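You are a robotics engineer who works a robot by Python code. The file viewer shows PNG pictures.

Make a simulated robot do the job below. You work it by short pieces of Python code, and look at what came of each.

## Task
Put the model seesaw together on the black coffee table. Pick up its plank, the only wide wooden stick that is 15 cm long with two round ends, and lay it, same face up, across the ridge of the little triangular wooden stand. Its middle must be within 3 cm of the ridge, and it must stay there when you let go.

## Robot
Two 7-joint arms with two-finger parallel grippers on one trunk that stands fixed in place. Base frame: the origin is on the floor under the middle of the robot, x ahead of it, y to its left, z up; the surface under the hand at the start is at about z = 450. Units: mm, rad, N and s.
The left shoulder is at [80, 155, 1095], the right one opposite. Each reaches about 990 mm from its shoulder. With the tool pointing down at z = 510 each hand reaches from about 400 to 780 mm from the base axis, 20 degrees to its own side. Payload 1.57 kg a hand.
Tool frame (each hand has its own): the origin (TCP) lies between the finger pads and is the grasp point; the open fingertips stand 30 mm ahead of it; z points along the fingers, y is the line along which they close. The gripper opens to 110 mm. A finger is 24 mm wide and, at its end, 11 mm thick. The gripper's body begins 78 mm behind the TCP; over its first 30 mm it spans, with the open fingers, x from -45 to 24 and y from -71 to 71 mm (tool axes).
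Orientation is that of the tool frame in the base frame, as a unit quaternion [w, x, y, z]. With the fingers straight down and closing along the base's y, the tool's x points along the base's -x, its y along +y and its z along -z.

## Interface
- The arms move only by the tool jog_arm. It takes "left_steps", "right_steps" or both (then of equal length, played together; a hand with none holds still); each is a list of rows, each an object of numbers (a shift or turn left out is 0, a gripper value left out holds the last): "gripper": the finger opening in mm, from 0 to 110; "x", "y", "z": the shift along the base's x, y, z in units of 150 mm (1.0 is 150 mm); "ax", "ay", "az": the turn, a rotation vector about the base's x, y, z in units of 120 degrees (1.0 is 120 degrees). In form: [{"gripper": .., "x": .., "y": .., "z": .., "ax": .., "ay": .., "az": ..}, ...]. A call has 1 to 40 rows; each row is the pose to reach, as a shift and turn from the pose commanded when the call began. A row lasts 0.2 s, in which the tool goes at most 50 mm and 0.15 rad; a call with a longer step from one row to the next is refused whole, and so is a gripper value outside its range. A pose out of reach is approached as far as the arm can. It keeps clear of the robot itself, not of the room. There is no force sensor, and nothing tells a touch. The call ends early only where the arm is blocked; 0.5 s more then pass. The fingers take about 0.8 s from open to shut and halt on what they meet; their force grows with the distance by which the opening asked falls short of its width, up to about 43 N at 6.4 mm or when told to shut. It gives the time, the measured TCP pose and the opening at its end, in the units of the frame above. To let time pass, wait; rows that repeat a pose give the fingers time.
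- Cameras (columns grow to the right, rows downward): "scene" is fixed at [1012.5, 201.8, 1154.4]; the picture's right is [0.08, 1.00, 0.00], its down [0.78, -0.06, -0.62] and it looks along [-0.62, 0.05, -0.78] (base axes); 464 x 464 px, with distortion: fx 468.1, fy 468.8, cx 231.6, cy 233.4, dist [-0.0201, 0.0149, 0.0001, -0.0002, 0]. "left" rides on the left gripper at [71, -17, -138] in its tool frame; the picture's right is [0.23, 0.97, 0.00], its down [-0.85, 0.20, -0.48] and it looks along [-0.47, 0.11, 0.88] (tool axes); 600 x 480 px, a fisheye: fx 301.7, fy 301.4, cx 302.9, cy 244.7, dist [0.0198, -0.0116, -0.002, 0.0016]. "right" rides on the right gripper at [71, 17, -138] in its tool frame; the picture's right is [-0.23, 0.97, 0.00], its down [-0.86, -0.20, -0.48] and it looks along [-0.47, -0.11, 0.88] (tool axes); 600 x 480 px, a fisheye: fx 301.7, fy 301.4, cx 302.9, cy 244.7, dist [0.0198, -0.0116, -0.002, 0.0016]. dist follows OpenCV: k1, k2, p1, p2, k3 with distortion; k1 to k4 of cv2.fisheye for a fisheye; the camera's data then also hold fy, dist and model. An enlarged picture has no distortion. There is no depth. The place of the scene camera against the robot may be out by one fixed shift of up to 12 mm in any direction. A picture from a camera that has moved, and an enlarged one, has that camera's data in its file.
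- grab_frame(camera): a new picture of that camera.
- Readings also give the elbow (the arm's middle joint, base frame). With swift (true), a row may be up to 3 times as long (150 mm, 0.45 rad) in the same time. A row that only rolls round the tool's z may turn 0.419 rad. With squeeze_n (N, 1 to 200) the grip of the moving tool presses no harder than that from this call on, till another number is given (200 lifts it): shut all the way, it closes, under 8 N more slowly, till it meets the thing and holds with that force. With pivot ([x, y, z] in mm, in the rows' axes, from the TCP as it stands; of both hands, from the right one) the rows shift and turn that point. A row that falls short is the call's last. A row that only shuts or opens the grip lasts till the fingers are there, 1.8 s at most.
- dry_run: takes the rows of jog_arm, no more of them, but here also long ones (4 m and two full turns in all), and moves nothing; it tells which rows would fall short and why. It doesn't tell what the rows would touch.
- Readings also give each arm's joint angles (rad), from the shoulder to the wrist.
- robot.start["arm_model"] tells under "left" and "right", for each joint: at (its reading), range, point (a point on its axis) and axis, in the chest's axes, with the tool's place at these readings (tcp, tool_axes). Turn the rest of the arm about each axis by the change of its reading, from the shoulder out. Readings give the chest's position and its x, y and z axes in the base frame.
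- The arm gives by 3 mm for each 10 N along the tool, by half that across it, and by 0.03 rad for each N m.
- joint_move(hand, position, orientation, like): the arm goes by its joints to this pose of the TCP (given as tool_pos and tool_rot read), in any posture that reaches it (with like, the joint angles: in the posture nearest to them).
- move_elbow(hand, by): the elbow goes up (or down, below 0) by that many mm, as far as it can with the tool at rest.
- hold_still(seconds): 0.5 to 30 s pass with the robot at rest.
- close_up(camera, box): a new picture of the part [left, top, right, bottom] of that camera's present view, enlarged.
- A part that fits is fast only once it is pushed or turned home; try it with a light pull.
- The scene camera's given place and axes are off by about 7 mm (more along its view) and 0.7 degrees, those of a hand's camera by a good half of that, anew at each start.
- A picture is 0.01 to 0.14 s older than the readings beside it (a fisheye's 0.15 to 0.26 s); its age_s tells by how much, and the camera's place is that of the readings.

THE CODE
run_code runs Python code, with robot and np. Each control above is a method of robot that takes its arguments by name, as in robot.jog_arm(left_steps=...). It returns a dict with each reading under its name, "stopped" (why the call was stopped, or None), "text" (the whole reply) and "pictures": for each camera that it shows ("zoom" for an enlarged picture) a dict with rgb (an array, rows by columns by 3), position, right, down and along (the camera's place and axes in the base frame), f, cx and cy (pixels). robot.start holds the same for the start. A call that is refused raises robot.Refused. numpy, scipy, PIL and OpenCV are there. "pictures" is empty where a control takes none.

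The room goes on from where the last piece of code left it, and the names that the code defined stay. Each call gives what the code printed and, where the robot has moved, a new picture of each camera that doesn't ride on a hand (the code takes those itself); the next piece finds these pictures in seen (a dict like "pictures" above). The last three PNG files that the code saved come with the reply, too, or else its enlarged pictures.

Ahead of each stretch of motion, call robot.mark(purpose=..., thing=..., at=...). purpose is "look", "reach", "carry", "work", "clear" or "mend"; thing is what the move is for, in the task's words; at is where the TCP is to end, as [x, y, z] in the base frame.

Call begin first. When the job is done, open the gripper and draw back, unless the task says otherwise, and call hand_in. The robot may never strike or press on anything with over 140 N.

Request:
begin()

```text
The code runs in /workdir/runs/start0.
time: 0.0
left_tool_pos: [500.6, 503.1, 727.2]
left_tool_rot: [0.0, 0.0, 1.0, 0.0]
left_gripper_width: 109.8
left_joint angles: [1.103, 1.012, 0.571, 1.663, -1.03, 0.7, 0.061]
left_elbow: [256.7, 483.2, 1222.9]
right_tool_pos: [590.9, 0.5, 693.6]
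right_tool_rot: [0.0, 0.001, 1.0, 0.0]
right_gripper_width: 109.8
right_joint angles: [-0.36, 1.129, -0.159, 1.677, -0.028, 0.382, 0.316]
right_elbow: [429.2, -53.7, 1247.2]
chest position: [84.5, 1.7, 1094.0]
chest axes: [[1.0, 0.0004, -0.0035], [-0.0004, 1.0, -0.0016], [0.0035, 0.0016, 1.0]]
at 0 s; pictures: scene
```

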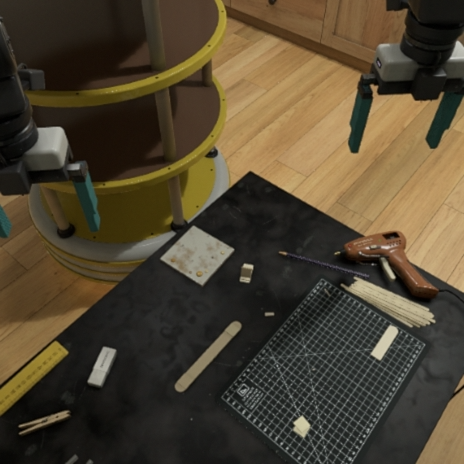

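```python
from PIL import Image
import json
print(robot.start.keys())
for k,v in robot.start['pictures']['scene'].items():
    if k!='rgb': print(k,v)
def save(p,n): Image.fromarray(p['rgb']).save(n)
z1=robot.close_up(camera='scene',box=[160,240,320,400])
print(z1['text']); 
save(z1['pictures']['zoom'],'z1.png')
print({k:v for k,v in z1['pictures']['zoom'].items() if k!='rgb'})
l=robot.grab_frame(camera='left'); r=robot.grab_frame(camera='right')
save(l['pictures']['left'],'l.png'); save(r['pictures']['right'],'r.png')
print({k:v for k,v in r['pictures']['right'].items() if k!='rgb'})
print({k:v for k,v in l['pictures']['left'].items() if k!='rgb'})
```

```text
dict_keys(['stopped', 'text', 'time', 'left_tool_pos', 'left_tool_rot', 'left_gripper_width', 'left_joint angles', 'left_elbow', 'right_tool_pos', 'right_tool_rot', 'right_gripper_width', 'right_joint angles', 'right_elbow', 'chest position', 'chest axes', 'pictures', 'arm_model'])
position [1012.5  201.8 1154.4]
right [0.083  0.9965 0.    ]
down [ 0.7782 -0.0648 -0.6247]
along [-0.6225  0.0519 -0.7809]
f 468.1
cx 231.6
cy 233.4
fy 468.8
dist [-0.0201  0.0149  0.0001 -0.0002  0.    ]
model radial
age_s 0.036
2.89 times; it has an f, cx and cy of its own
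{'position': array([1012.5,  201.8, 1154.4]), 'right': array([0.083 , 0.9965, 0.    ]), 'down': array([ 0.7782, -0.0648, -0.6247]), 'along': array([-0.6225,  0.0519, -0.7809]), 'f': 1353.8, 'cx': 207.5, 'cy': -18.9, 'age_s': 0.036}
{'position': array([519. ,  16.1, 831.4]), 'right': array([ 0.2269,  0.9739, -0.0014]), 'down': array([ 0.8545, -0.1983,  0.4801]), 'along': array([ 0.4674, -0.1102, -0.8772]), 'f': 301.7, 'cx': 302.9, 'cy': 244.7, 'fy': 301.4, 'dist': array([ 0.0198, -0.0116, -0.002 ,  0.0016]), 'model': 'fisheye', 'age_s': 0.237}
{'position': array([427.8, 486.8, 866.2]), 'right': array([-0.2278,  0.9737, -0.0014]), 'down': array([0.8568, 0.2011, 0.4747]), 'along': array([ 0.4626,  0.1069, -0.8801]), 'f': 301.7, 'cx': 302.9, 'cy': 244.7, 'fy': 301.4, 'dist': array([ 0.0198, -0.0116, -0.002 ,  0.0016]), 'model': 'fisheye', 'age_s': 0.249}
at 0 s; pictures: z1.png, l.png, r.png
```

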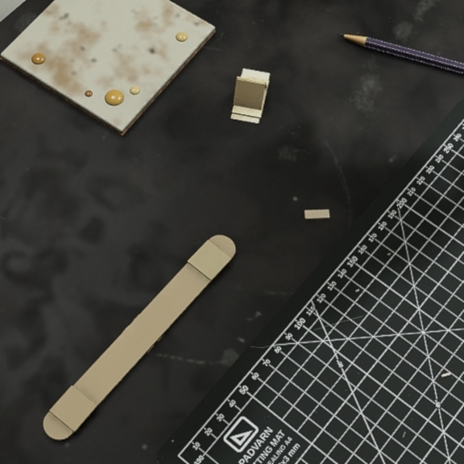

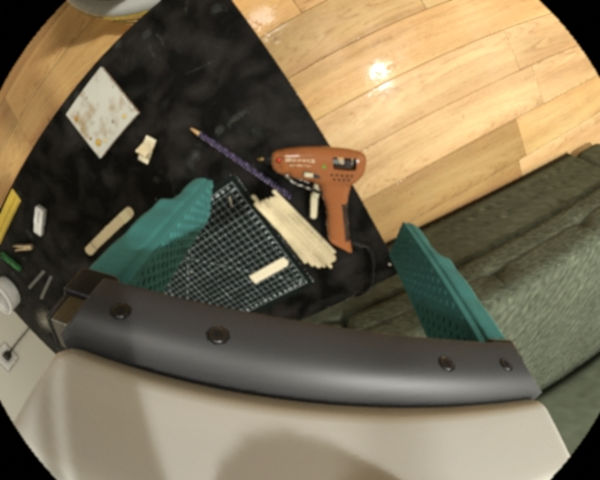

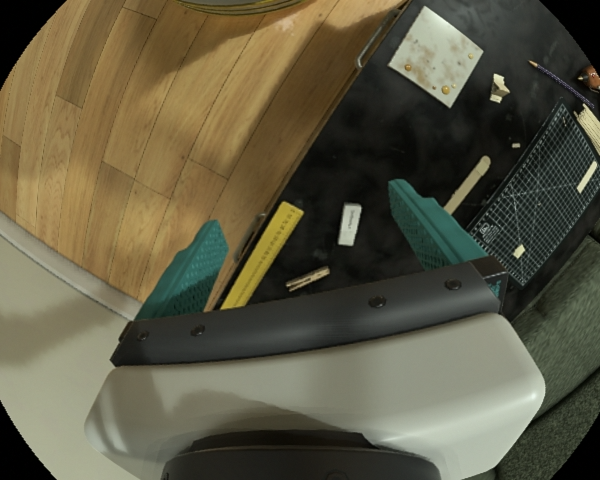

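```python
def zoom(cam,box,n):
    z=robot.close_up(camera=cam,box=box)
    p=z['pictures']['zoom']; save(p,n); 
    print(n,z['text'],p['rgb'].shape,{k:v for k,v in p.items() if k!='rgb'})
    return p
sA=zoom('scene',[222,248,272,298],'sA.png')
rA=zoom('right',[470,58,530,118],'rA.png')
lA=zoom('left',[115,120,175,180],'lA.png')
```

```text
sA.png 9.27 times; it has an f, cx and cy of its own (464, 464, 3) {'position': array([1012.5,  201.8, 1154.4]), 'right': array([0.083 , 0.9965, 0.    ]), 'down': array([ 0.7782, -0.0648, -0.6247]), 'along': array([-0.6225,  0.0519, -0.7809]), 'f': 4341.5, 'cx': 89.1, 'cy': -135.0, 'age_s': 0.036}
rA.png 4.31 times; it has an f, cx and cy of its own (600, 600, 3) {'position': array([519. ,  16.1, 831.4]), 'right': array([ 0.2269,  0.9739, -0.0014]), 'down': array([ 0.8545, -0.1983,  0.4801]), 'along': array([ 0.4674, -0.1102, -0.8772]), 'f': 1300.1, 'cx': -855.8, 'cy': 1223.3, 'age_s': 0.237}
lA.png 6.48 times; it has an f, cx and cy of its own (600, 600, 3) {'position': array([427.8, 486.8, 866.2]), 'right': array([-0.2278,  0.9737, -0.0014]), 'down': array([0.8568, 0.2011, 0.4747]), 'along': array([ 0.4626,  0.1069, -0.8801]), 'f': 1954.8, 'cx': 1493.2, 'cy': 1022.1, 'age_s': 0.249}
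at 0 s; pictures: sA.png, rA.png, lA.png
```

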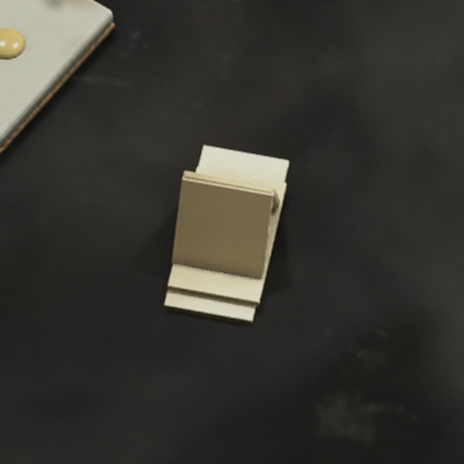

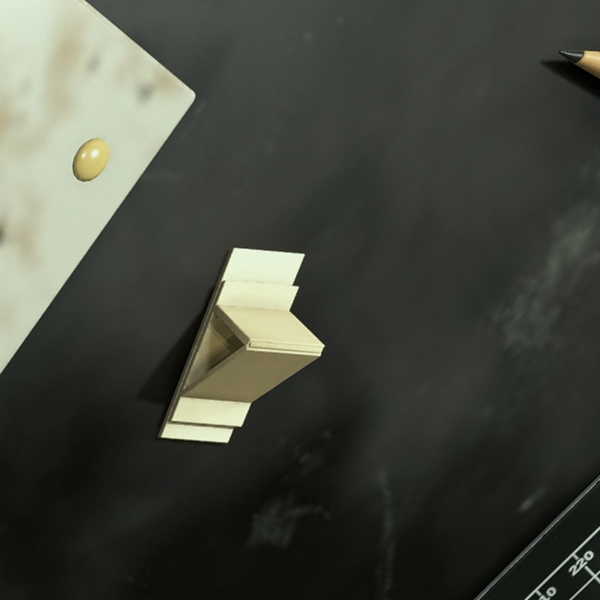

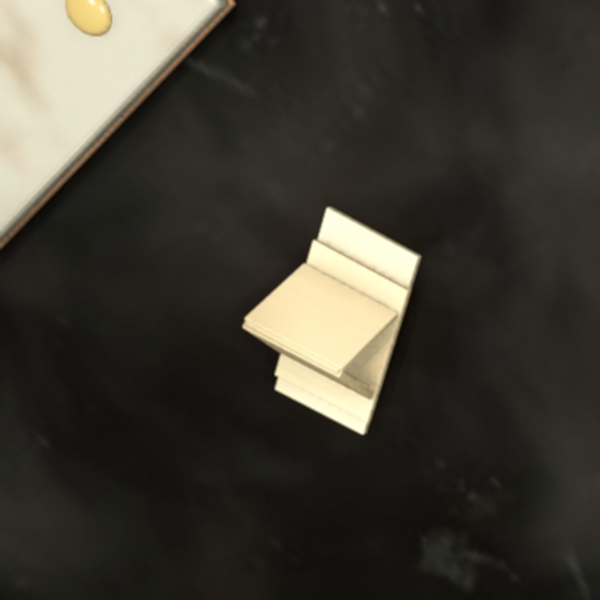

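```python
sP=zoom('scene',[165,312,253,400],'sP.png')
rP=zoom('right',[425,145,505,225],'rP.png')
lP=zoom('left',[72,193,148,269],'lP.png')
```

```text
sP.png 5.26 times; it has an f, cx and cy of its own (464, 464, 3) {'position': array([1012.5,  201.8, 1154.4]), 'right': array([0.083 , 0.9965, 0.    ]), 'down': array([ 0.7782, -0.0648, -0.6247]), 'along': array([-0.6225,  0.0519, -0.7809]), 'f': 2461.4, 'cx': 351.0, 'cy': -413.1, 'age_s': 0.036}
rP.png 5.05 times; it has an f, cx and cy of its own (600, 600, 3) {'position': array([519. ,  16.1, 831.4]), 'right': array([ 0.2269,  0.9739, -0.0014]), 'down': array([ 0.8545, -0.1983,  0.4801]), 'along': array([ 0.4674, -0.1102, -0.8772]), 'f': 1522.6, 'cx': -651.2, 'cy': 661.4, 'age_s': 0.237}
lP.png 4.96 times; it has an f, cx and cy of its own (600, 600, 3) {'position': array([427.8, 486.8, 866.2]), 'right': array([-0.2278,  0.9737, -0.0014]), 'down': array([0.8568, 0.2011, 0.4747]), 'along': array([ 0.4626,  0.1069, -0.8801]), 'f': 1495.5, 'cx': 1439.0, 'cy': 386.0, 'age_s': 0.249}
at 0 s; pictures: sP.png, rP.png, lP.png
```

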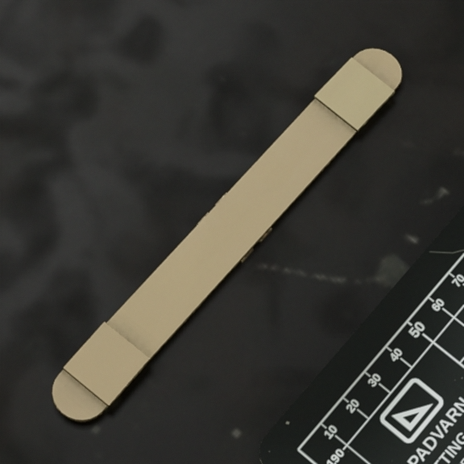

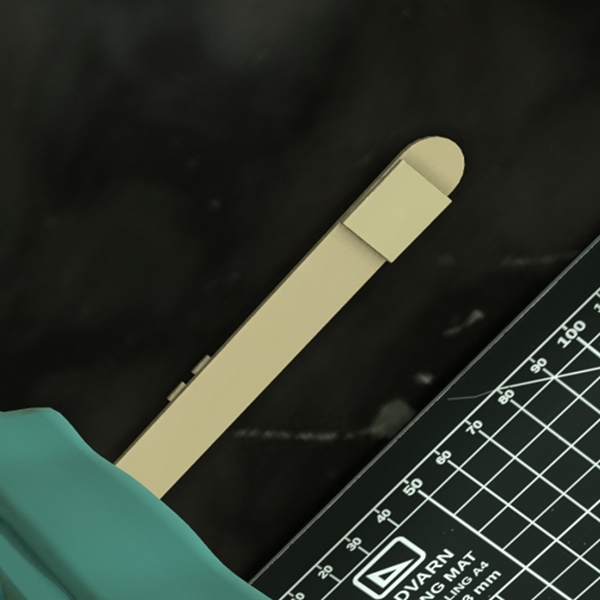

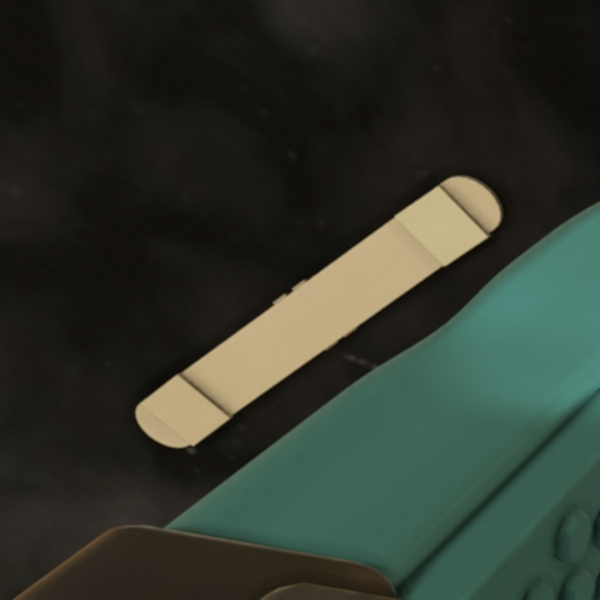

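```python
def ray(p,u,v):
    d=p['along']+p['right']*(u-p['cx'])/p['f']+p['down']*(v-p['cy'])/p['f']
    return np.array(p['position'],float),d/np.linalg.norm(d)
def tri(obs):
    A=np.zeros((3,3));b=np.zeros(3);R=[]
    for p,u,v in obs:
        o,d=ray(p,u,v);M=np.eye(3)-np.outer(d,d);A+=M;b+=M@o;R.append((o,M))
    X=np.linalg.solve(A,b)
    return X.round(1),[round(float(np.linalg.norm(M@(X-o))),1) for o,M in R]
def onz(p,u,v,z):
    o,d=ray(p,u,v);return o+d*(z-o[2])/d[2]
def proj(p,X):
    d=np.array(X)-p['position'];return np.array([p['cx']+p['f']*(d@p['right'])/(d@p['along']),p['cy']+p['f']*(d@p['down'])/(d@p['along'])])
pts={
'ridge-':[(sA,183,175),(rA,248,345),(lA,244,323)],
'ridge+':[(sA,274,192),(rA,324,348),(lA,340,373)],
'base back-':[(sA,203,146),(rA,234,248),(lA,328,207)],
'base back+':[(sA,289,160),(rA,305,254),(lA,420,256)],
'base front-':[(sA,165,305),(rA,160,437),(lA,275,389)],
'base front+':[(sA,253,320),(rA,229,442),(lA,365,433)],
'seat1 a':[(sP,352,57),(rP,402,160),(lP,440,185)],
'seat1 b':[(sP,394,90),(rP,451,201),(lP,488,237)],
'seat1 c':[(sP,357,129),(rP,389,262),(lP,443,267)],
'seat1 d':[(sP,315,96),(rP,344,223),(lP,395,216)],
'seat2 a':[(sP,105,322),(lP,181,375)],
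'seat2 b':[(sP,149,357),(lP,230,418)],
'seat2 c':[(sP,109,404),(lP,193,446)],
'seat2 d':[(sP,64,368),(lP,143,403)],
}
for k,o in pts.items():
    print(k,tri(o), [tri([o[i],o[j]])[0] for i,j in [(0,1),(0,2),(1,2)]] if len(o)==3 else '')
print(robot.start['arm_model'])
```

```text
ridge- (array([543.2, 264.1, 472.4]), [5.7, 4.8, 2.6]) [array([545.7, 261.4, 478.2]), array([542.2, 260.7, 465.5]), array([542. , 267.8, 474.8])]
ridge+ (array([548.2, 281.3, 472.1]), [6.0, 4.8, 2.5]) [array([550.4, 278.3, 477.7]), array([547.6, 278. , 465.2]), array([547. , 285.1, 474.6])]
base back- (array([523.1, 270.8, 453.1]), [6.3, 5.3, 3.2]) [array([526.6, 267.6, 460.3]), array([521.3, 267. , 444.7]), array([521.9, 274.7, 455.9])]
base back+ (array([528.1, 287.6, 452.8]), [6.4, 5.1, 3.3]) [array([531.4, 283.8, 460.3]), array([526.4, 284.2, 444.6]), array([527. , 291.6, 455.2])]
base front- (array([560.2, 259.3, 454. ]), [5.7, 4.8, 2.3]) [array([562.1, 257. , 459.1]), array([559.6, 255.8, 447.2]), array([558.8, 262.8, 456.7])]
base front+ (array([565. , 276.2, 453.7]), [6.1, 4.8, 2.6]) [array([567. , 273.2, 459.5]), array([564.5, 272.9, 446.8]), array([563.8, 280. , 456. ])]
seat1 a (array([644. , 237.9, 458. ]), [5.5, 4.5, 1.7]) [array([643.8, 236.5, 460.3]), array([645.3, 234.9, 453.8]), array([642.2, 241.3, 460.5])]
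seat1 b (array([656.8, 250.3, 458.3]), [5.7, 4.5, 2.2]) [array([656.3, 248.6, 460.4]), array([658.5, 247.5, 454.7]), array([655.3, 253.8, 460.5])]
seat1 c (array([669.2, 237.3, 458.7]), [5.4, 4.6, 2.1]) [array([668.3, 236.1, 459.8]), array([671.2, 234.6, 455.8]), array([667.4, 240.6, 461.1])]
seat1 d (array([656.4, 225.2, 458.7]), [5.5, 4.9, 1.3]) [array([656.1, 224.3, 460.1]), array([658.1, 222. , 454.7]), array([654.2, 228.6, 461.7])]
seat2 a (array([726.9, 155. , 458.1]), [1.7, 1.7]) 
seat2 b (array([738.9, 167.8, 458.9]), [2.1, 2.1]) 
seat2 c (array([751.9, 155.8, 459.7]), [1.8, 1.8]) 
seat2 d (array([739.7, 142.7, 458.8]), [1.4, 1.4]) 
{'left': {'at': [1.1027, 1.01194, 0.57055, 1.66382, -1.02974, 0.70005, 0.06109], 'range': [[-2.25147, 2.25147], [-1.46608, 2.05949], [-2.56563, 2.56563], [0.03491, 2.56563], [-2.86234, 2.86234], [-2.00713, 2.00713], [-3.00197, 3.00197]], 'point': [[-3.3, 129.6, -147.5], [-3.8, 153.2, 0.6], [41.0, 251.0, 48.4], [172.1, 480.6, 131.7], [261.2, 508.5, 60.0], [414.3, 499.6, -120.0], [414.8, 499.8, -190.0]], 'axis': [[-0.0035, 0.1577, 0.9875], [-0.8922, 0.4455, -0.0743], [-0.3811, -0.8308, -0.4056], [-0.6199, 0.5551, -0.5546], [-0.6475, 0.0373, 0.7611], [0.0607, 0.9982, 0.0027], [-0.0059, -0.0023, 1.0]], 'slides': [False, False, False, False, False, False, False], 'tcp': [415.8, 500.2, -363.0], 'tool_axes': [[-1.0, -0.0003, -0.0059], [-0.0003, 1.0, 0.0023], [0.0059, 0.0023, -1.0]]}, 'right': {'at': [-0.36024, 1.12853, -0.15813, 1.67796, -0.02862, 0.38223, 0.31503], 'range': [[-2.25147, 2.25147], [-1.46608, 2.05949], [-2.56563, 2.56563], [0.03491, 2.56563], [-2.86234, 2.86234], [-2.00713, 2.00713], [-3.00197, 3.00197]], 'point': [[-3.3, -132.6, -147.9], [-3.8, -156.8, 0.1], [95.5, -127.9, 56.2], [344.7, -54.9, 153.2], [419.1, -31.7, 64.9], [504.6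, -3.8, -153.9], [505.1, -3.6, -223.9]], 'axis': [[0.0035, 0.1609, -0.987], [-0.353, 0.9236, 0.1493], [0.8441, 0.2455, 0.4766], [-0.285, 0.9585, 0.011], [0.3612, 0.1181, -0.925], [-0.3102, 0.9507, 0.0002], [0.0073, 0.0026, -1.0]], 'slides': [False, False, False, False, False, False, False], 'tcp': [506.3, -3.2, -396.9], 'tool_axes': [[-1.0, -0.0004, -0.0073], [-0.0004, 1.0, 0.0026], [0.0073, 0.0026, -1.0]]}}
at 0 s; pictures: none, as the robot has not moved
```

```python
import cv2, pickle
from scipy.spatial.transform import Rotation as Rot
def Rq(q): return Rot.from_quat([q[1],q[2],q[3],q[0]]).as_matrix()
views={}
def capture(name,cam,region,step,state):
    full=robot.grab_frame(camera=cam)
    tiles=[]
    x0,y0,x1,y1=region
    W,H=(464,464) if cam=='scene' else (600,480)
    for y in range(y0,y1,step-10):
        for x in range(x0,x1,step-10):
            xx=min(x,W-step);yy=min(y,H-step)
            try:
                tiles.append(robot.close_up(camera=cam,box=[xx,yy,xx+step,yy+step])['pictures']['zoom'])
            except Exception as e: print('skip',xx,yy,e)
    views[name]=dict(cam=cam,full=full['pictures'][cam],tiles=tiles,state={k:v for k,v in state.items() if k not in('pictures','arm_model')})
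    return views[name]
import time
t=time.time()
capture('S0','scene',(0,160,464,464),100,robot.start)
capture('L0','left',(20,40,470,330),100,robot.start)
capture('R0','right',(210,0,600,320),100,robot.start)
print(time.time()-t,[len(v['tiles']) for v in views.values()])
def ortho(view,x0,x1,y0,y1,z,res):
    # rows: x grows downward ; cols: y grows right
    xs=np.arange(x0,x1,res);ys=np.arange(y0,y1,res)
    X,Y=np.meshgrid(xs,ys,indexing='ij')
    out=np.zeros(X.shape+(3,),np.uint8);best=np.zeros(X.shape)
    for p in view['tiles']:
        D=np.stack([X-p['position'][0],Y-p['position'][1],np.full_like(X,z-p['position'][2],dtype=float)],-1)
        a=D@p['along'];u=p['cx']+p['f']*(D@p['right'])/a;v=p['cy']+p['f']*(D@p['down'])/a
        h,w=p['rgb'].shape[:2]
        m=np.minimum(np.minimum(u,w-1-u),np.minimum(v,h-1-v))*(a>0)
        sel=m>best
        if not sel.any(): continue
        im=cv2.remap(p['rgb'],u.astype(np.float32),v.astype(np.float32),cv2.INTER_LINEAR)
        out[sel]=im[sel];best[sel]=m[sel]
    return out
for n in views:
    Image.fromarray(ortho(views[n],420.,860.,50.,520.,450,0.5)).save(f'o_{n}.png')
```

```text
92.7162697315216 [24, 20, 20]
at 0 s; pictures: o_S0.png, o_L0.png, o_R0.png
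```

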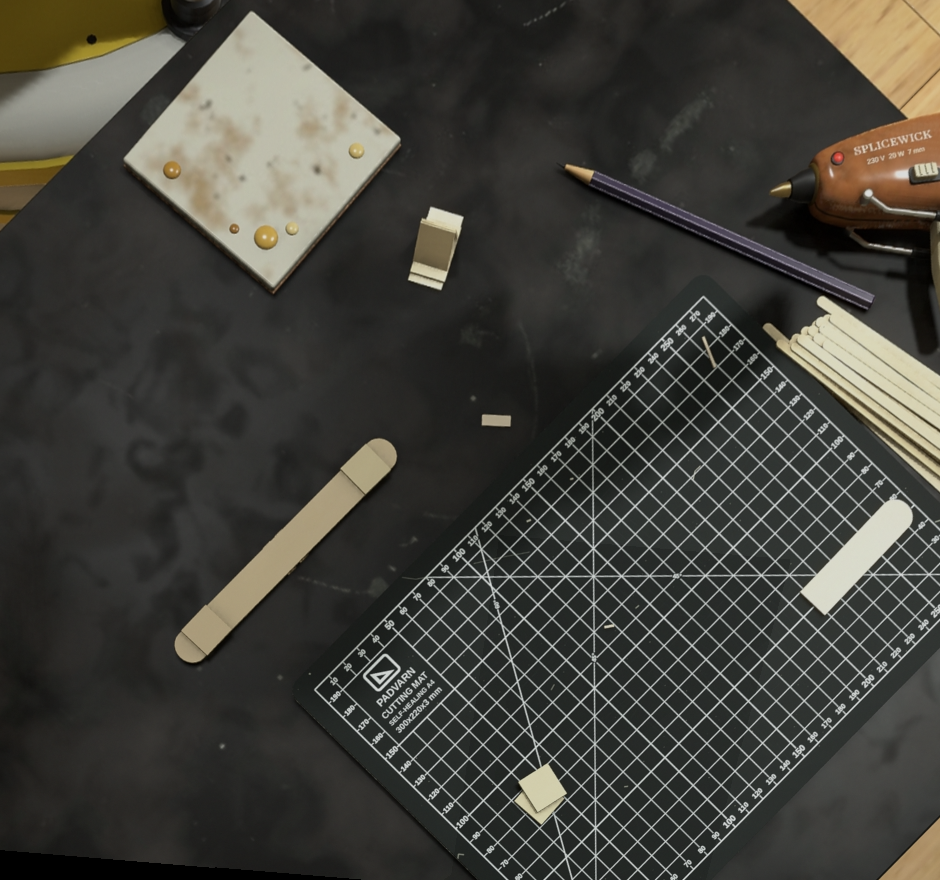

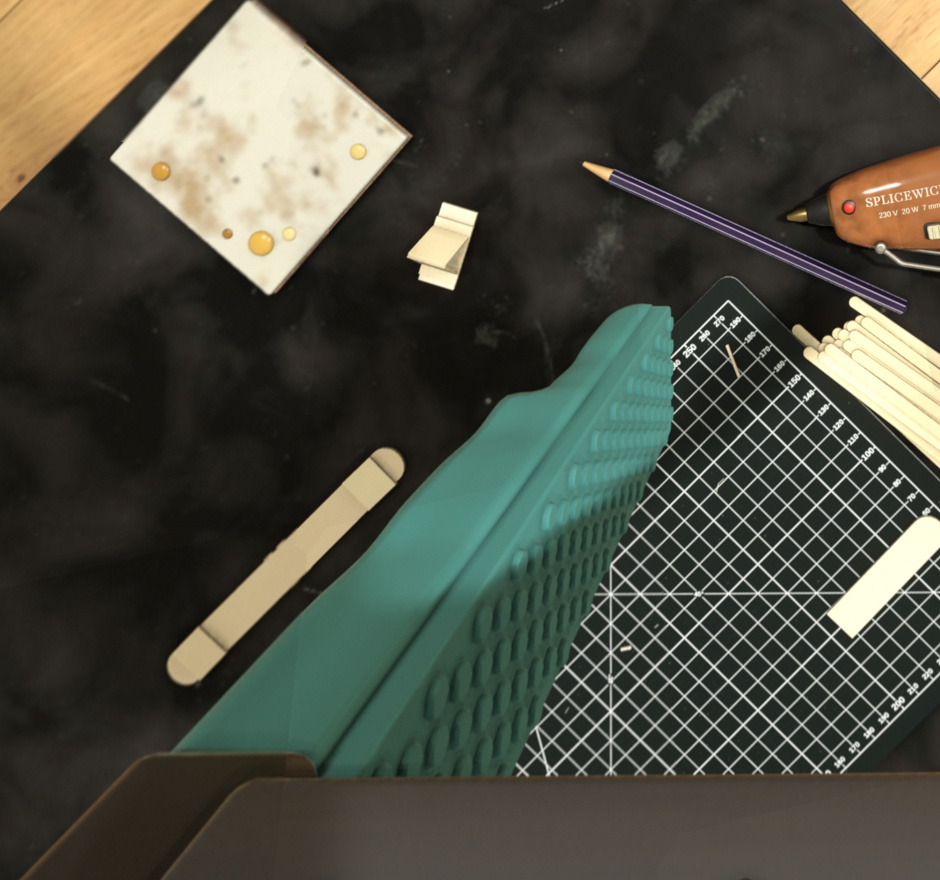

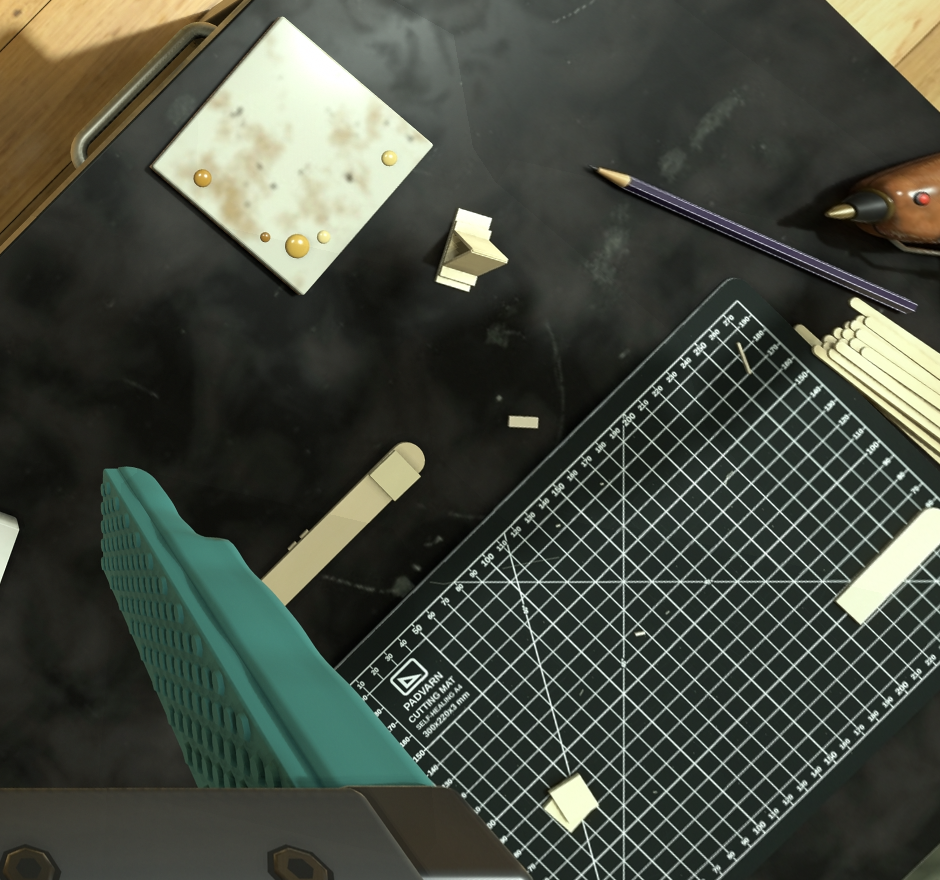

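```python
R_down=np.array([[-1,0,0],[0,1,0],[0,0,-1.]])
def Ryaw(deg): return Rot.from_euler('z',deg,degrees=True).as_matrix()@R_down
cmd=dict(p=np.array(robot.start['left_tool_pos'],float),R=R_down.copy(),g=110.)
def mkrows(p,R,g,n,via=None):
    rv=Rot.from_matrix(R@cmd['R'].T).as_rotvec()
    rows=[]
    for i in range(1,n+1):
        t=i/n; s=0.5-0.5*np.cos(np.pi*t)
        if via is None: q=cmd['p']+(np.array(p)-cmd['p'])*s
        else:
            c=[cmd['p']]+[np.array(v,float) for v in via]+[np.array(p,float)]
            while len(c)>1: c=[c[j]*(1-s)+c[j+1]*s for j in range(len(c)-1)]
            q=c[0]
        d=(q-cmd['p'])/150; a=rv*s/np.radians(120)
        row=dict(x=float(d[0]),y=float(d[1]),z=float(d[2]),ax=float(a[0]),ay=float(a[1]),az=float(a[2]))
        if g is not None: row['gripper']=float(cmd['g']+(g-cmd['g'])*s)
        rows.append(row)
    return rows
def go(p,R,g,n,via=None,**kw):
    global last
    rows=mkrows(p,R,g,n,via)
    last=robot.jog_arm(left_steps=rows,**kw)
    cmd.update(p=np.array(p,float),R=R.copy())
    if g is not None: cmd['g']=g
    print(last['text'])
    return last
# check the whole way first
rows=mkrows([713,180,484],Ryaw(-46),40,14)
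print(robot.dry_run(left_steps=rows)['text'])
robot.mark(purpose='reach',thing='plank',at=[713,180,484])
go([635,290,610],Ryaw(-29),70,9)
f=robot.grab_frame(camera='left')['pictures']['left']; save(f,'l.png')
print({k:v for k,v in f.items() if k!='rgb'})
```

```text
every row is in reach
time: 2.7
left_tool_pos: [636.9, 289.6, 610.6]
left_tool_rot: [-0.001, 0.252, 0.968, -0.001]
left_gripper_width: 74.0
left_joint angles: [0.635, 1.368, 0.541, 1.388, -1.192, 0.724, -0.002]
left_elbow: [405.0, 374.4, 1107.5]
right_tool_pos: [590.7, 0.3, 693.8]
right_tool_rot: [0.0, 0.001, 1.0, 0.0]
right_gripper_width: 109.8
right_joint angles: [-0.363, 1.127, -0.159, 1.679, -0.028, 0.384, 0.316]
right_elbow: [428.5, -51.3, 1245.4]
left joints allow a turn about the tool's z of: [2.967, -4.363]
chest position: [84.9, 0.5, 1093.8]
chest axes: [[1.0, -0.0001, -0.004], [0.0001, 1.0, -0.0011], [0.004, 0.0011, 1.0]]
{'position': array([567.2, 311. , 747.8]), 'right': array([ 0.2766,  0.961 , -0.0016]), 'down': array([ 0.8451, -0.2424,  0.4766]), 'along': array([ 0.4576, -0.1332, -0.8791]), 'f': 301.7, 'cx': 302.9, 'cy': 244.7, 'fy': 301.4, 'dist': array([ 0.0198, -0.0116, -0.002 ,  0.0016]), 'model': 'fisheye', 'age_s': 0.24}
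at 3 s; pictures: scene, l.png
```

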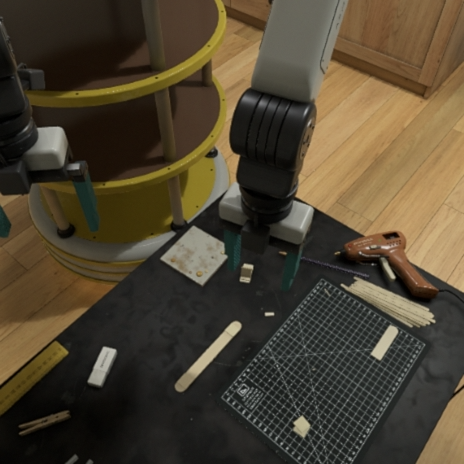

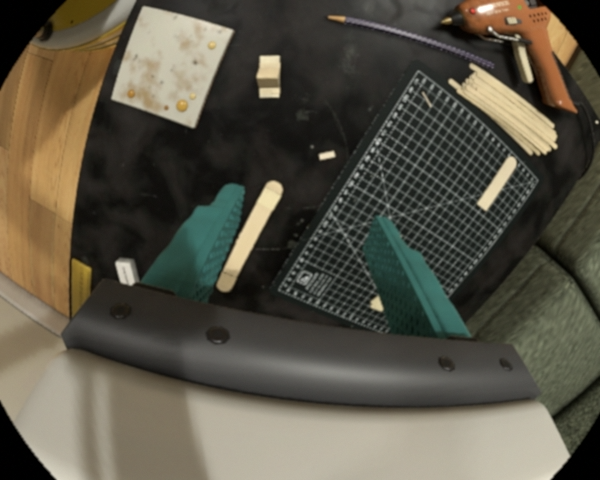

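```python
g=robot.grab_frame(camera='left'); print(g.keys(), g['text'])
print({k:v for k,v in g['pictures']['left'].items() if k!='rgb'})
capture('L1','left',(100,0,560,330),110,last)
Image.fromarray(ortho(views['L1'],420.,860.,50.,520.,450,0.5)).save('o_L1.png')
l1A=zoom('left',[235,42,305,112],'l1A.png')
l1P=zoom('left',[190,175,310,295],'l1P.png')
for n in ['L0','L1','R0']:
    v=views[n];s=v['state'];h=v['cam'];R=Rq(s[h+'_tool_rot']);p=np.array(s[h+'_tool_pos'])
    f=v['full'];print(n,R.T@(f['position']-p),R.T@f['right'],R.T@f['down'],R.T@f['along'])
```

```text
dict_keys(['stopped', 'text', 'taken', 'pictures']) taken
{'position': array([567.2, 311. , 747.8]), 'right': array([ 0.2766,  0.961 , -0.0016]), 'down': array([ 0.8451, -0.2424,  0.4766]), 'along': array([ 0.4576, -0.1332, -0.8791]), 'f': 301.7, 'cx': 302.9, 'cy': 244.7, 'fy': 301.4, 'dist': array([ 0.0198, -0.0116, -0.002 ,  0.0016]), 'model': 'fisheye', 'age_s': 0.24}
l1A.png 5.90 times; it has an f, cx and cy of its own (600, 600, 3) {'position': array([567.2, 311. , 747.8]), 'right': array([ 0.2766,  0.961 , -0.0016]), 'down': array([ 0.8451, -0.2424,  0.4766]), 'along': array([ 0.4576, -0.1332, -0.8791]), 'f': 1781.1, 'cx': 533.0, 'cy': 1435.4, 'age_s': 0.24}
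l1P.png 4.70 times; it has an f, cx and cy of its own (600, 600, 3) {'position': array([567.2, 311. , 747.8]), 'right': array([ 0.2766,  0.961 , -0.0016]), 'down': array([ 0.8451, -0.2424,  0.4766]), 'along': array([ 0.4576, -0.1332, -0.8791]), 'f': 1418.1, 'cx': 565.6, 'cy': 349.6, 'age_s': 0.24}
L0 [  72.8  -16.3 -139. ] [0.2278 0.9737 0.0014] [-0.8568  0.2011 -0.4747] [-0.4626  0.1069  0.8801]
L1 [  71.48343178  -15.63769102 -137.06010215] [ 2.27108623e-01  9.73885307e-01 -4.49975913e-04] [-0.85533659  0.19928916 -0.47831211] [-0.46571961  0.10898369  0.87817117]
R0 [  71.93105617   15.45616894 -137.8       ] [-0.22495175  0.97435185  0.0014    ] [-0.85489489 -0.19659061 -0.4801    ] [-0.46761946 -0.10926498  0.8772    ]
at 3 s; pictures: o_L1.png, l1A.png, l1P.png
```

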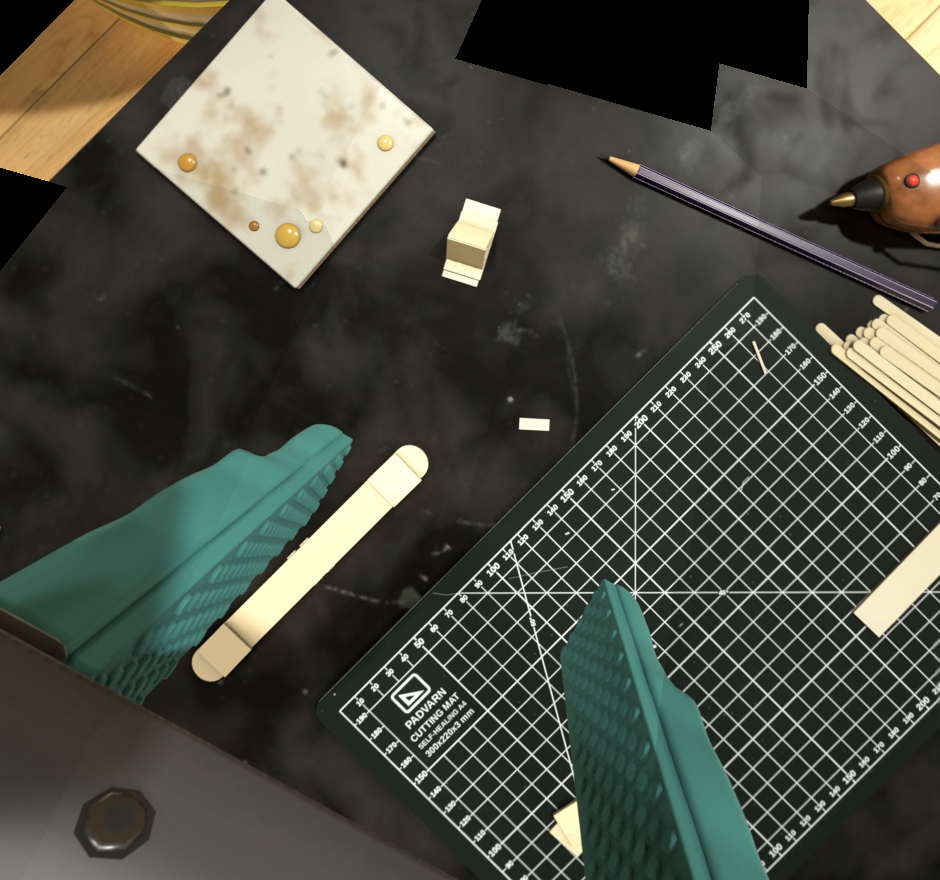

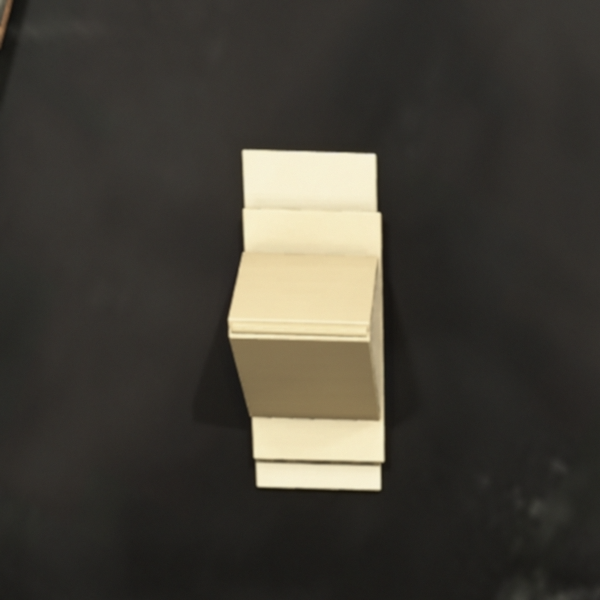

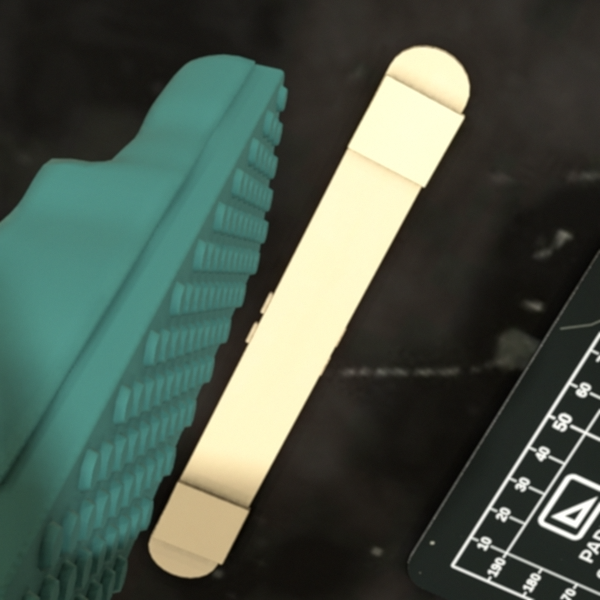

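```python
from scipy.optimize import least_squares
def campose(p): 
    R=np.stack([p['right'],p['down'],p['along']],1); U,_,Vt=np.linalg.svd(R); return U@Vt,np.array(p['position'],float)
def render(view,R,o,P):
    D=(P-o)@R
    xn=D[...,0]/D[...,2];yn=D[...,1]/D[...,2]
    out=np.zeros(P.shape[:-1]+(3,),np.uint8);best=np.zeros(P.shape[:-1])
    for p in view['tiles']:
        u=p['cx']+p['f']*xn;v=p['cy']+p['f']*yn
        h,w=p['rgb'].shape[:2]
        m=np.minimum(np.minimum(u,w-1-u),np.minimum(v,h-1-v))*(D[...,2]>0)
        sel=m>best
        if not sel.any(): continue
        im=cv2.remap(p['rgb'],u.astype(np.float32),v.astype(np.float32),cv2.INTER_LINEAR)
        out[sel]=im[sel];best[sel]=m[sel]
    return out
def o2w(view,c,r,z):
    R,o=campose(view['full']);X=np.array([420+r/2,50+c/2,450.]);return o+(X-o)*(z-o[2])/(450-o[2])
# mat frame: a = inward (v), b = along the 270 side (u), z up
def initmat(view,pairs):
    # similarity on z=450 ortho -> camera pose in mat frame
    R,o=campose(view['full'])
    W=np.array([complex(420+r/2,50+c/2) for (c,r),m in pairs]);M=np.array([complex(*m) for _,m in pairs])
    k=(M[1]-M[0])/(W[1]-W[0]);s=abs(k);ang=np.angle(k)
    oc=(complex(o[0],o[1])-W[0])*k+M[0]
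    return Rot.from_euler('z',ang).as_matrix()@R,np.array([oc.real,oc.imag,(o[2]-450)*s])
res=0.2
A_,B_=np.meshgrid(np.arange(-10,200,res),np.arange(-10,280,res),indexing='ij')
PM=np.stack([A_,B_,0*A_],-1)
k=np.arange(-17,18)*res
T=np.maximum(np.exp(-k[:,None]**2/(2*.4**2)),np.exp(-k[None,:]**2/(2*.4**2))).astype(np.float32)
def subpix(C):
    i,j=np.unravel_index(C.argmax(),C.shape)
    if i in(0,C.shape[0]-1) or j in(0,C.shape[1]-1): return None
    di=.5*(C[i-1,j]-C[i+1,j])/(C[i-1,j]-2*C[i,j]+C[i+1,j]);dj=.5*(C[i,j-1]-C[i,j+1])/(C[i,j-1]-2*C[i,j]+C[i,j+1])
    return i+di,j+dj,C[i,j]
def fitmat(view,R,o,center=(30,200),radii=(60,100,160,400,400)):
    for rad in radii:
        im=render(view,R,o,PM);gi=cv2.cvtColor(im,cv2.COLOR_RGB2GRAY).astype(np.float32)
        C=cv2.matchTemplate(gi,T,cv2.TM_CCOEFF_NORMED)
        X=[];U=[]
        for a in range(10,190,10):
            for b in range(10,270,10):
                if np.hypot(a-center[0],b-center[1])>rad: continue
                i=int(round((a+10)/res))-17;j=int(round((b+10)/res))-17;w=18
                s=subpix(C[i-w:i+w+1,j-w:j+w+1])
                if s is None or s[2]<0.8: continue
                Pq=np.array([a+(s[0]-w)*res,b+(s[1]-w)*res,0]);d=(Pq-o)@R
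                X.append([a,b,0]);U.append(d/np.linalg.norm(d))
        X=np.array(X,float);U=np.array(U)
        def f(x):
            Rr=Rot.from_rotvec(x[:3]).as_matrix()@R;d=(X-o-x[3:])@Rr;d/=np.linalg.norm(d,axis=1)[:,None]
            return np.r_[(d-U).ravel()*400,x[:3]*5,x[3:]*0.01]
        r=least_squares(f,np.zeros(6),loss='soft_l1',f_scale=0.2)
        R=Rot.from_rotvec(r.x[:3]).as_matrix()@R;o=o+r.x[3:]
    view.update(Rm=R,om=o,gX=X,gU=U)
    print(len(X),'rms',np.sqrt(np.mean(r.fun[:-6]**2)).round(3),'o',o.round(2))
    return im
ini={'S0':[((315,691),(0,0)),((704,296),(0,270))],'L1':[((339,711),(0,0)),((754,297),(0,270))]}
ims=[]
for n in ini:
    ims.append(fitmat(views[n],*initmat(views[n],ini[n])))
Image.fromarray(np.vstack(ims)[::2,::2]).save('m.png')
v=views['L1'];R,o=campose(v['full']);d=R.T@(np.array([420+593/2,50+635/2,450])-o);d=v['Rm']@d;print(v['om']-d*v['om'][2]/d[2])
```

```text
385 rms 0.006 o [ 172.21 -194.86  710.94]
301 rms 0.021 o [-81.27 192.84 284.06]
[ 60.33283177 129.76178741   0.        ]
at 3 s; pictures: m.png
```

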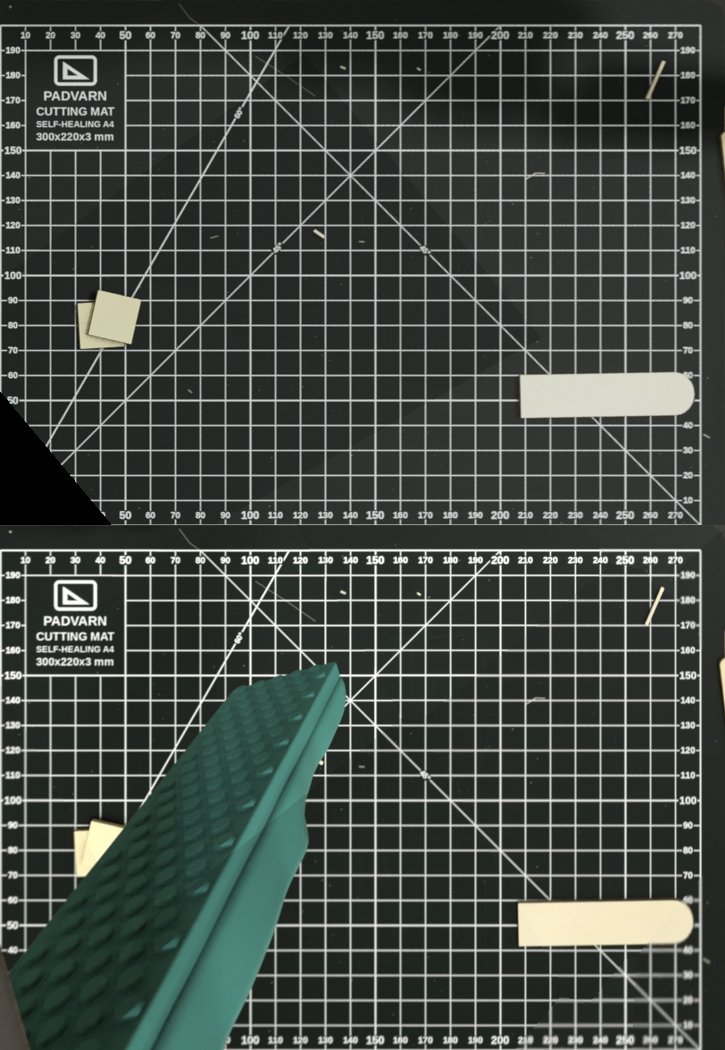

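```python
ini2={'L0':[((611,594),(60,130)),((728,301),(0,270))],'R0':[((624,582),(60,130)),((739,301),(0,270))]}
ims=[fitmat(views[n],*initmat(views[n],ini2[n])) for n in ini2]
Image.fromarray(np.vstack(ims)[::2,::2]).save('m.png')
def recam(p,R,o):
    q=dict(p);q.update(position=o,right=R[:,0],down=R[:,1],along=R[:,2]);return q
def M(p,n): return recam(p,views[n]['Rm'],views[n]['om'])
def tri(obs):
    A=np.zeros((3,3));b=np.zeros(3);R=[]
    for p,u,v in obs:
        o,d=ray(p,u,v);Mx=np.eye(3)-np.outer(d,d);A+=Mx;b+=Mx@o;R.append((o,Mx))
    X=np.linalg.solve(A,b)
    return X.round(2),[round(float(np.linalg.norm(Mx@(X-o))),2) for o,Mx in R]
own={id(sA):'S0',id(sP):'S0',id(rA):'R0',id(rP):'R0',id(lA):'L0',id(lP):'L0',id(l1A):'L1',id(l1P):'L1'}
extra={'ridge-':(l1A,229,328),'ridge+':(l1A,369,332),'base back-':(l1A,243,150),'base back+':(l1A,376,154),'base front-':(l1A,256,487),'base front+':(l1A,381,489),
'seat1 a':(l1P,388,74),'seat1 b':(l1P,464,115),'seat1 c':(l1P,425,187),'seat1 d':(l1P,348,149),'seat2 a':(l1P,180,482),'seat2 b':(l1P,249,509),'seat2 c':(l1P,220,566),'seat2 d':(l1P,154,540)}
PMat={}
for k_,o in pts.items():
    o=o+[extra[k_]]
    PMat[k_],e=tri([(M(p,own[id(p)]),u,v) for p,u,v in o]);print(k_,PMat[k_],e)
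for n,v in views.items():
    R,o=campose(v['full']);Rw=R@v['Rm'].T
    print(n,'mat->base rotvec deg',np.degrees(Rot.from_matrix(Rw).as_rotvec()).round(2),'origin',(o-Rw@v['om']).round(1),'cam z - height',round(o[2]-v['om'][2],1), 'ridge',(o+Rw@((PMat['ridge-']+PMat['ridge+'])/2-v['om'])).round(1))
```

```text
237 rms 0.019 o [-51.07 415.34 400.32]
379 rms 0.011 o [-322.44   27.53  386.25]
ridge- [-121.    187.49   17.2 ] [0.05, 0.04, 0.15, 0.14]
ridge+ [-105.24  195.9    17.2 ] [0.27, 0.43, 0.17, 0.16]
base back- [-130.44  206.19   -1.84] [0.16, 0.16, 0.09, 0.11]
base back+ [-115.02  214.37   -1.81] [0.1, 0.14, 0.18, 0.14]
base front- [-112.53  171.65   -1.72] [0.22, 0.08, 0.07, 0.24]
base front+ [-97.02 180.03  -1.68] [0.01, 0.15, 0.2, 0.21]
seat1 a [-68.33  96.52   0.86] [0.16, 0.27, 0.1, 0.14]
seat1 b [-50.48  96.08   1.25] [0.15, 0.23, 0.23, 0.37]
seat1 c [-50.85  77.9    1.33] [0.22, 0.39, 0.31, 0.31]
seat1 d [-68.61  78.35   1.32] [0.09, 0.14, 0.27, 0.32]
seat2 a [-68.38 -18.29   0.9 ] [0.23, 0.33, 0.15]
seat2 b [-50.9  -17.75   1.29] [0.25, 0.24, 0.19]
seat2 c [-50.4  -35.9    1.88] [0.12, 0.34, 0.43]
seat2 d [-67.93 -36.44   1.4 ] [0.13, 0.57, 0.61]
S0 mat->base rotvec deg [-0.21 -0.1  45.39] origin [755.  214.2 442.6] cam z - height 443.5 ridge [539.  268.4 459.1]
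L0 mat->base rotvec deg [-0.36  0.46 44.98] origin [755.6 225.7 466.5] cam z - height 465.9 ridge [540.1 281.5 484.3]
R0 mat->base rotvec deg [ 0.69  0.14 45.38] origin [762.5 230.1 445.6] cam z - height 445.1 ridge [546.7 284.  464.8]
L1 mat->base rotvec deg [-0.13  0.44 44.99] origin [759.3 230.7 462.9] cam z - height 463.7 ridge [543.8 286.4 481.2]
at 3 s; pictures: m.png
```

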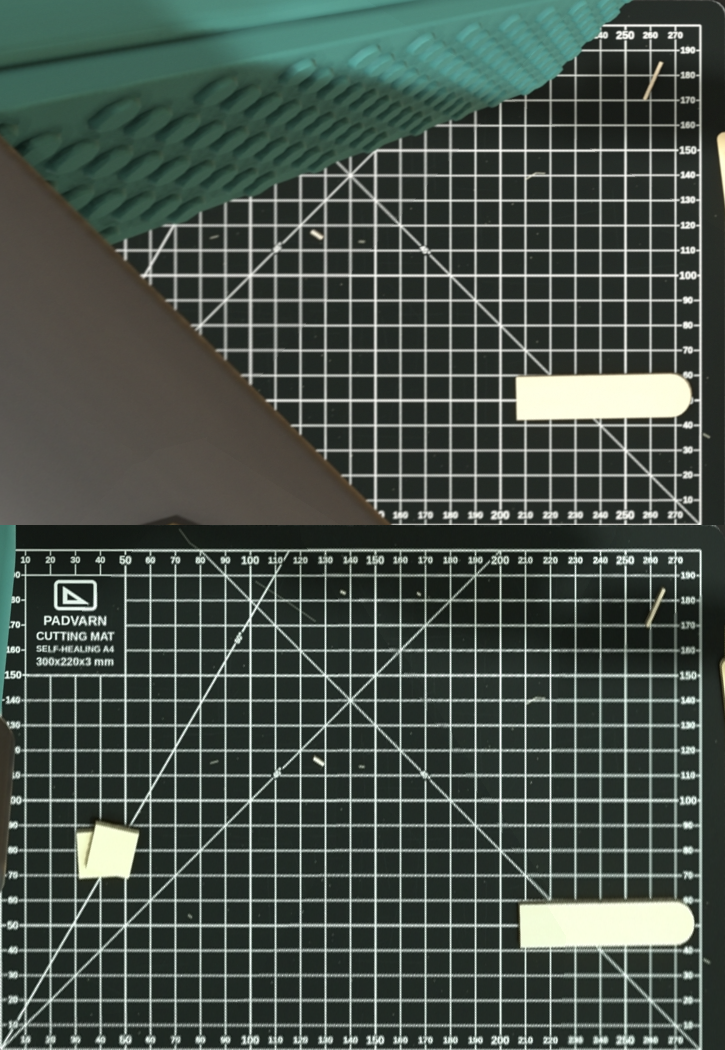

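```python
s1F=zoom('scene',[212,215,312,315],'s1F.png')
fr=robot.grab_frame(camera='right')['pictures']['right'];save(fr,'r.png')
r1F=zoom('right',[490,90,600,200],'r1F.png')
```

```text
s1F.png 4.63 times; it has an f, cx and cy of its own (464, 464, 3) {'position': array([1012.5,  201.8, 1154.4]), 'right': array([0.083 , 0.9965, 0.    ]), 'down': array([ 0.7782, -0.0648, -0.6247]), 'along': array([-0.6225,  0.0519, -0.7809]), 'f': 2169.0, 'cx': 90.9, 'cy': 85.6, 'age_s': 0.027}
r1F.png 1.91 times; it has an f, cx and cy of its own (600, 600, 3) {'position': array([519. ,  16. , 831.7]), 'right': array([ 0.2269,  0.9739, -0.0026]), 'down': array([ 0.855 , -0.1979,  0.4794]), 'along': array([ 0.4664, -0.1111, -0.8776]), 'f': 576.9, 'cx': -412.6, 'cy': 612.9, 'age_s': 0.262}
at 3 s; pictures: s1F.png, r.png, r1F.png
```

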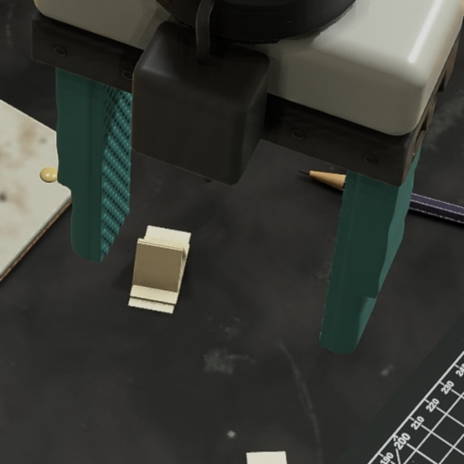

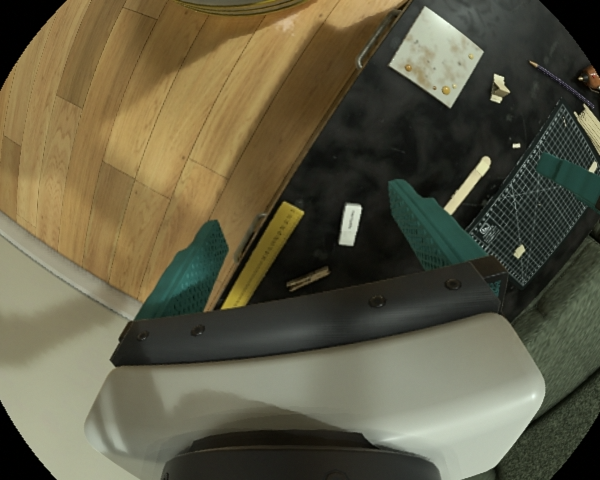

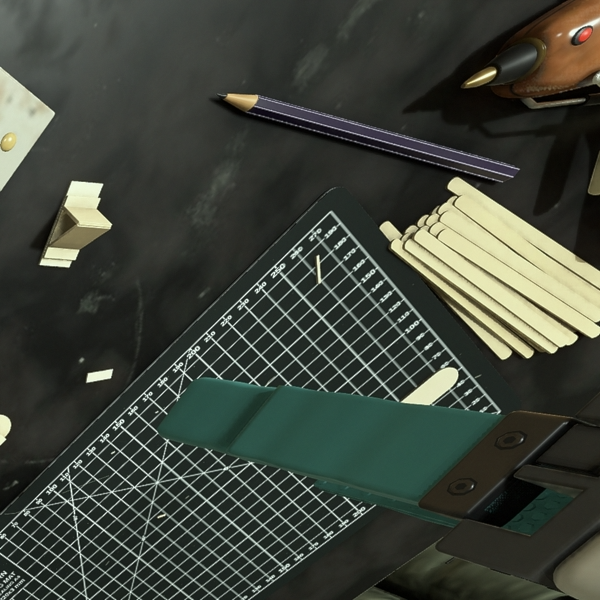

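```python
def bright(p,n,g=0.6):
    Image.fromarray((255*(p['rgb']/255.)**g).astype(np.uint8)).save(n)
a1=robot.close_up(camera='left',box=[210,170,270,230])['pictures']['zoom']
a2=robot.close_up(camera='left',box=[350,205,410,265])['pictures']['zoom']
b1=robot.close_up(camera='scene',box=[218,248,248,278])['pictures']['zoom']
b2=robot.close_up(camera='scene',box=[272,266,302,296])['pictures']['zoom']
c1=robot.close_up(camera='right',box=[530,145,566,181])['pictures']['zoom']
def gam(im,g=0.6): return (255*(im/255.)**g).astype(np.uint8)
Image.fromarray(gam(np.hstack([a1['rgb'],a2['rgb']]))).save('a.png')
Image.fromarray(gam(np.hstack([b1['rgb'],b2['rgb']]))).save('b.png')
bright(c1,'c.png')
```

```text
at 3 s; pictures: a.png, b.png, c.png
```

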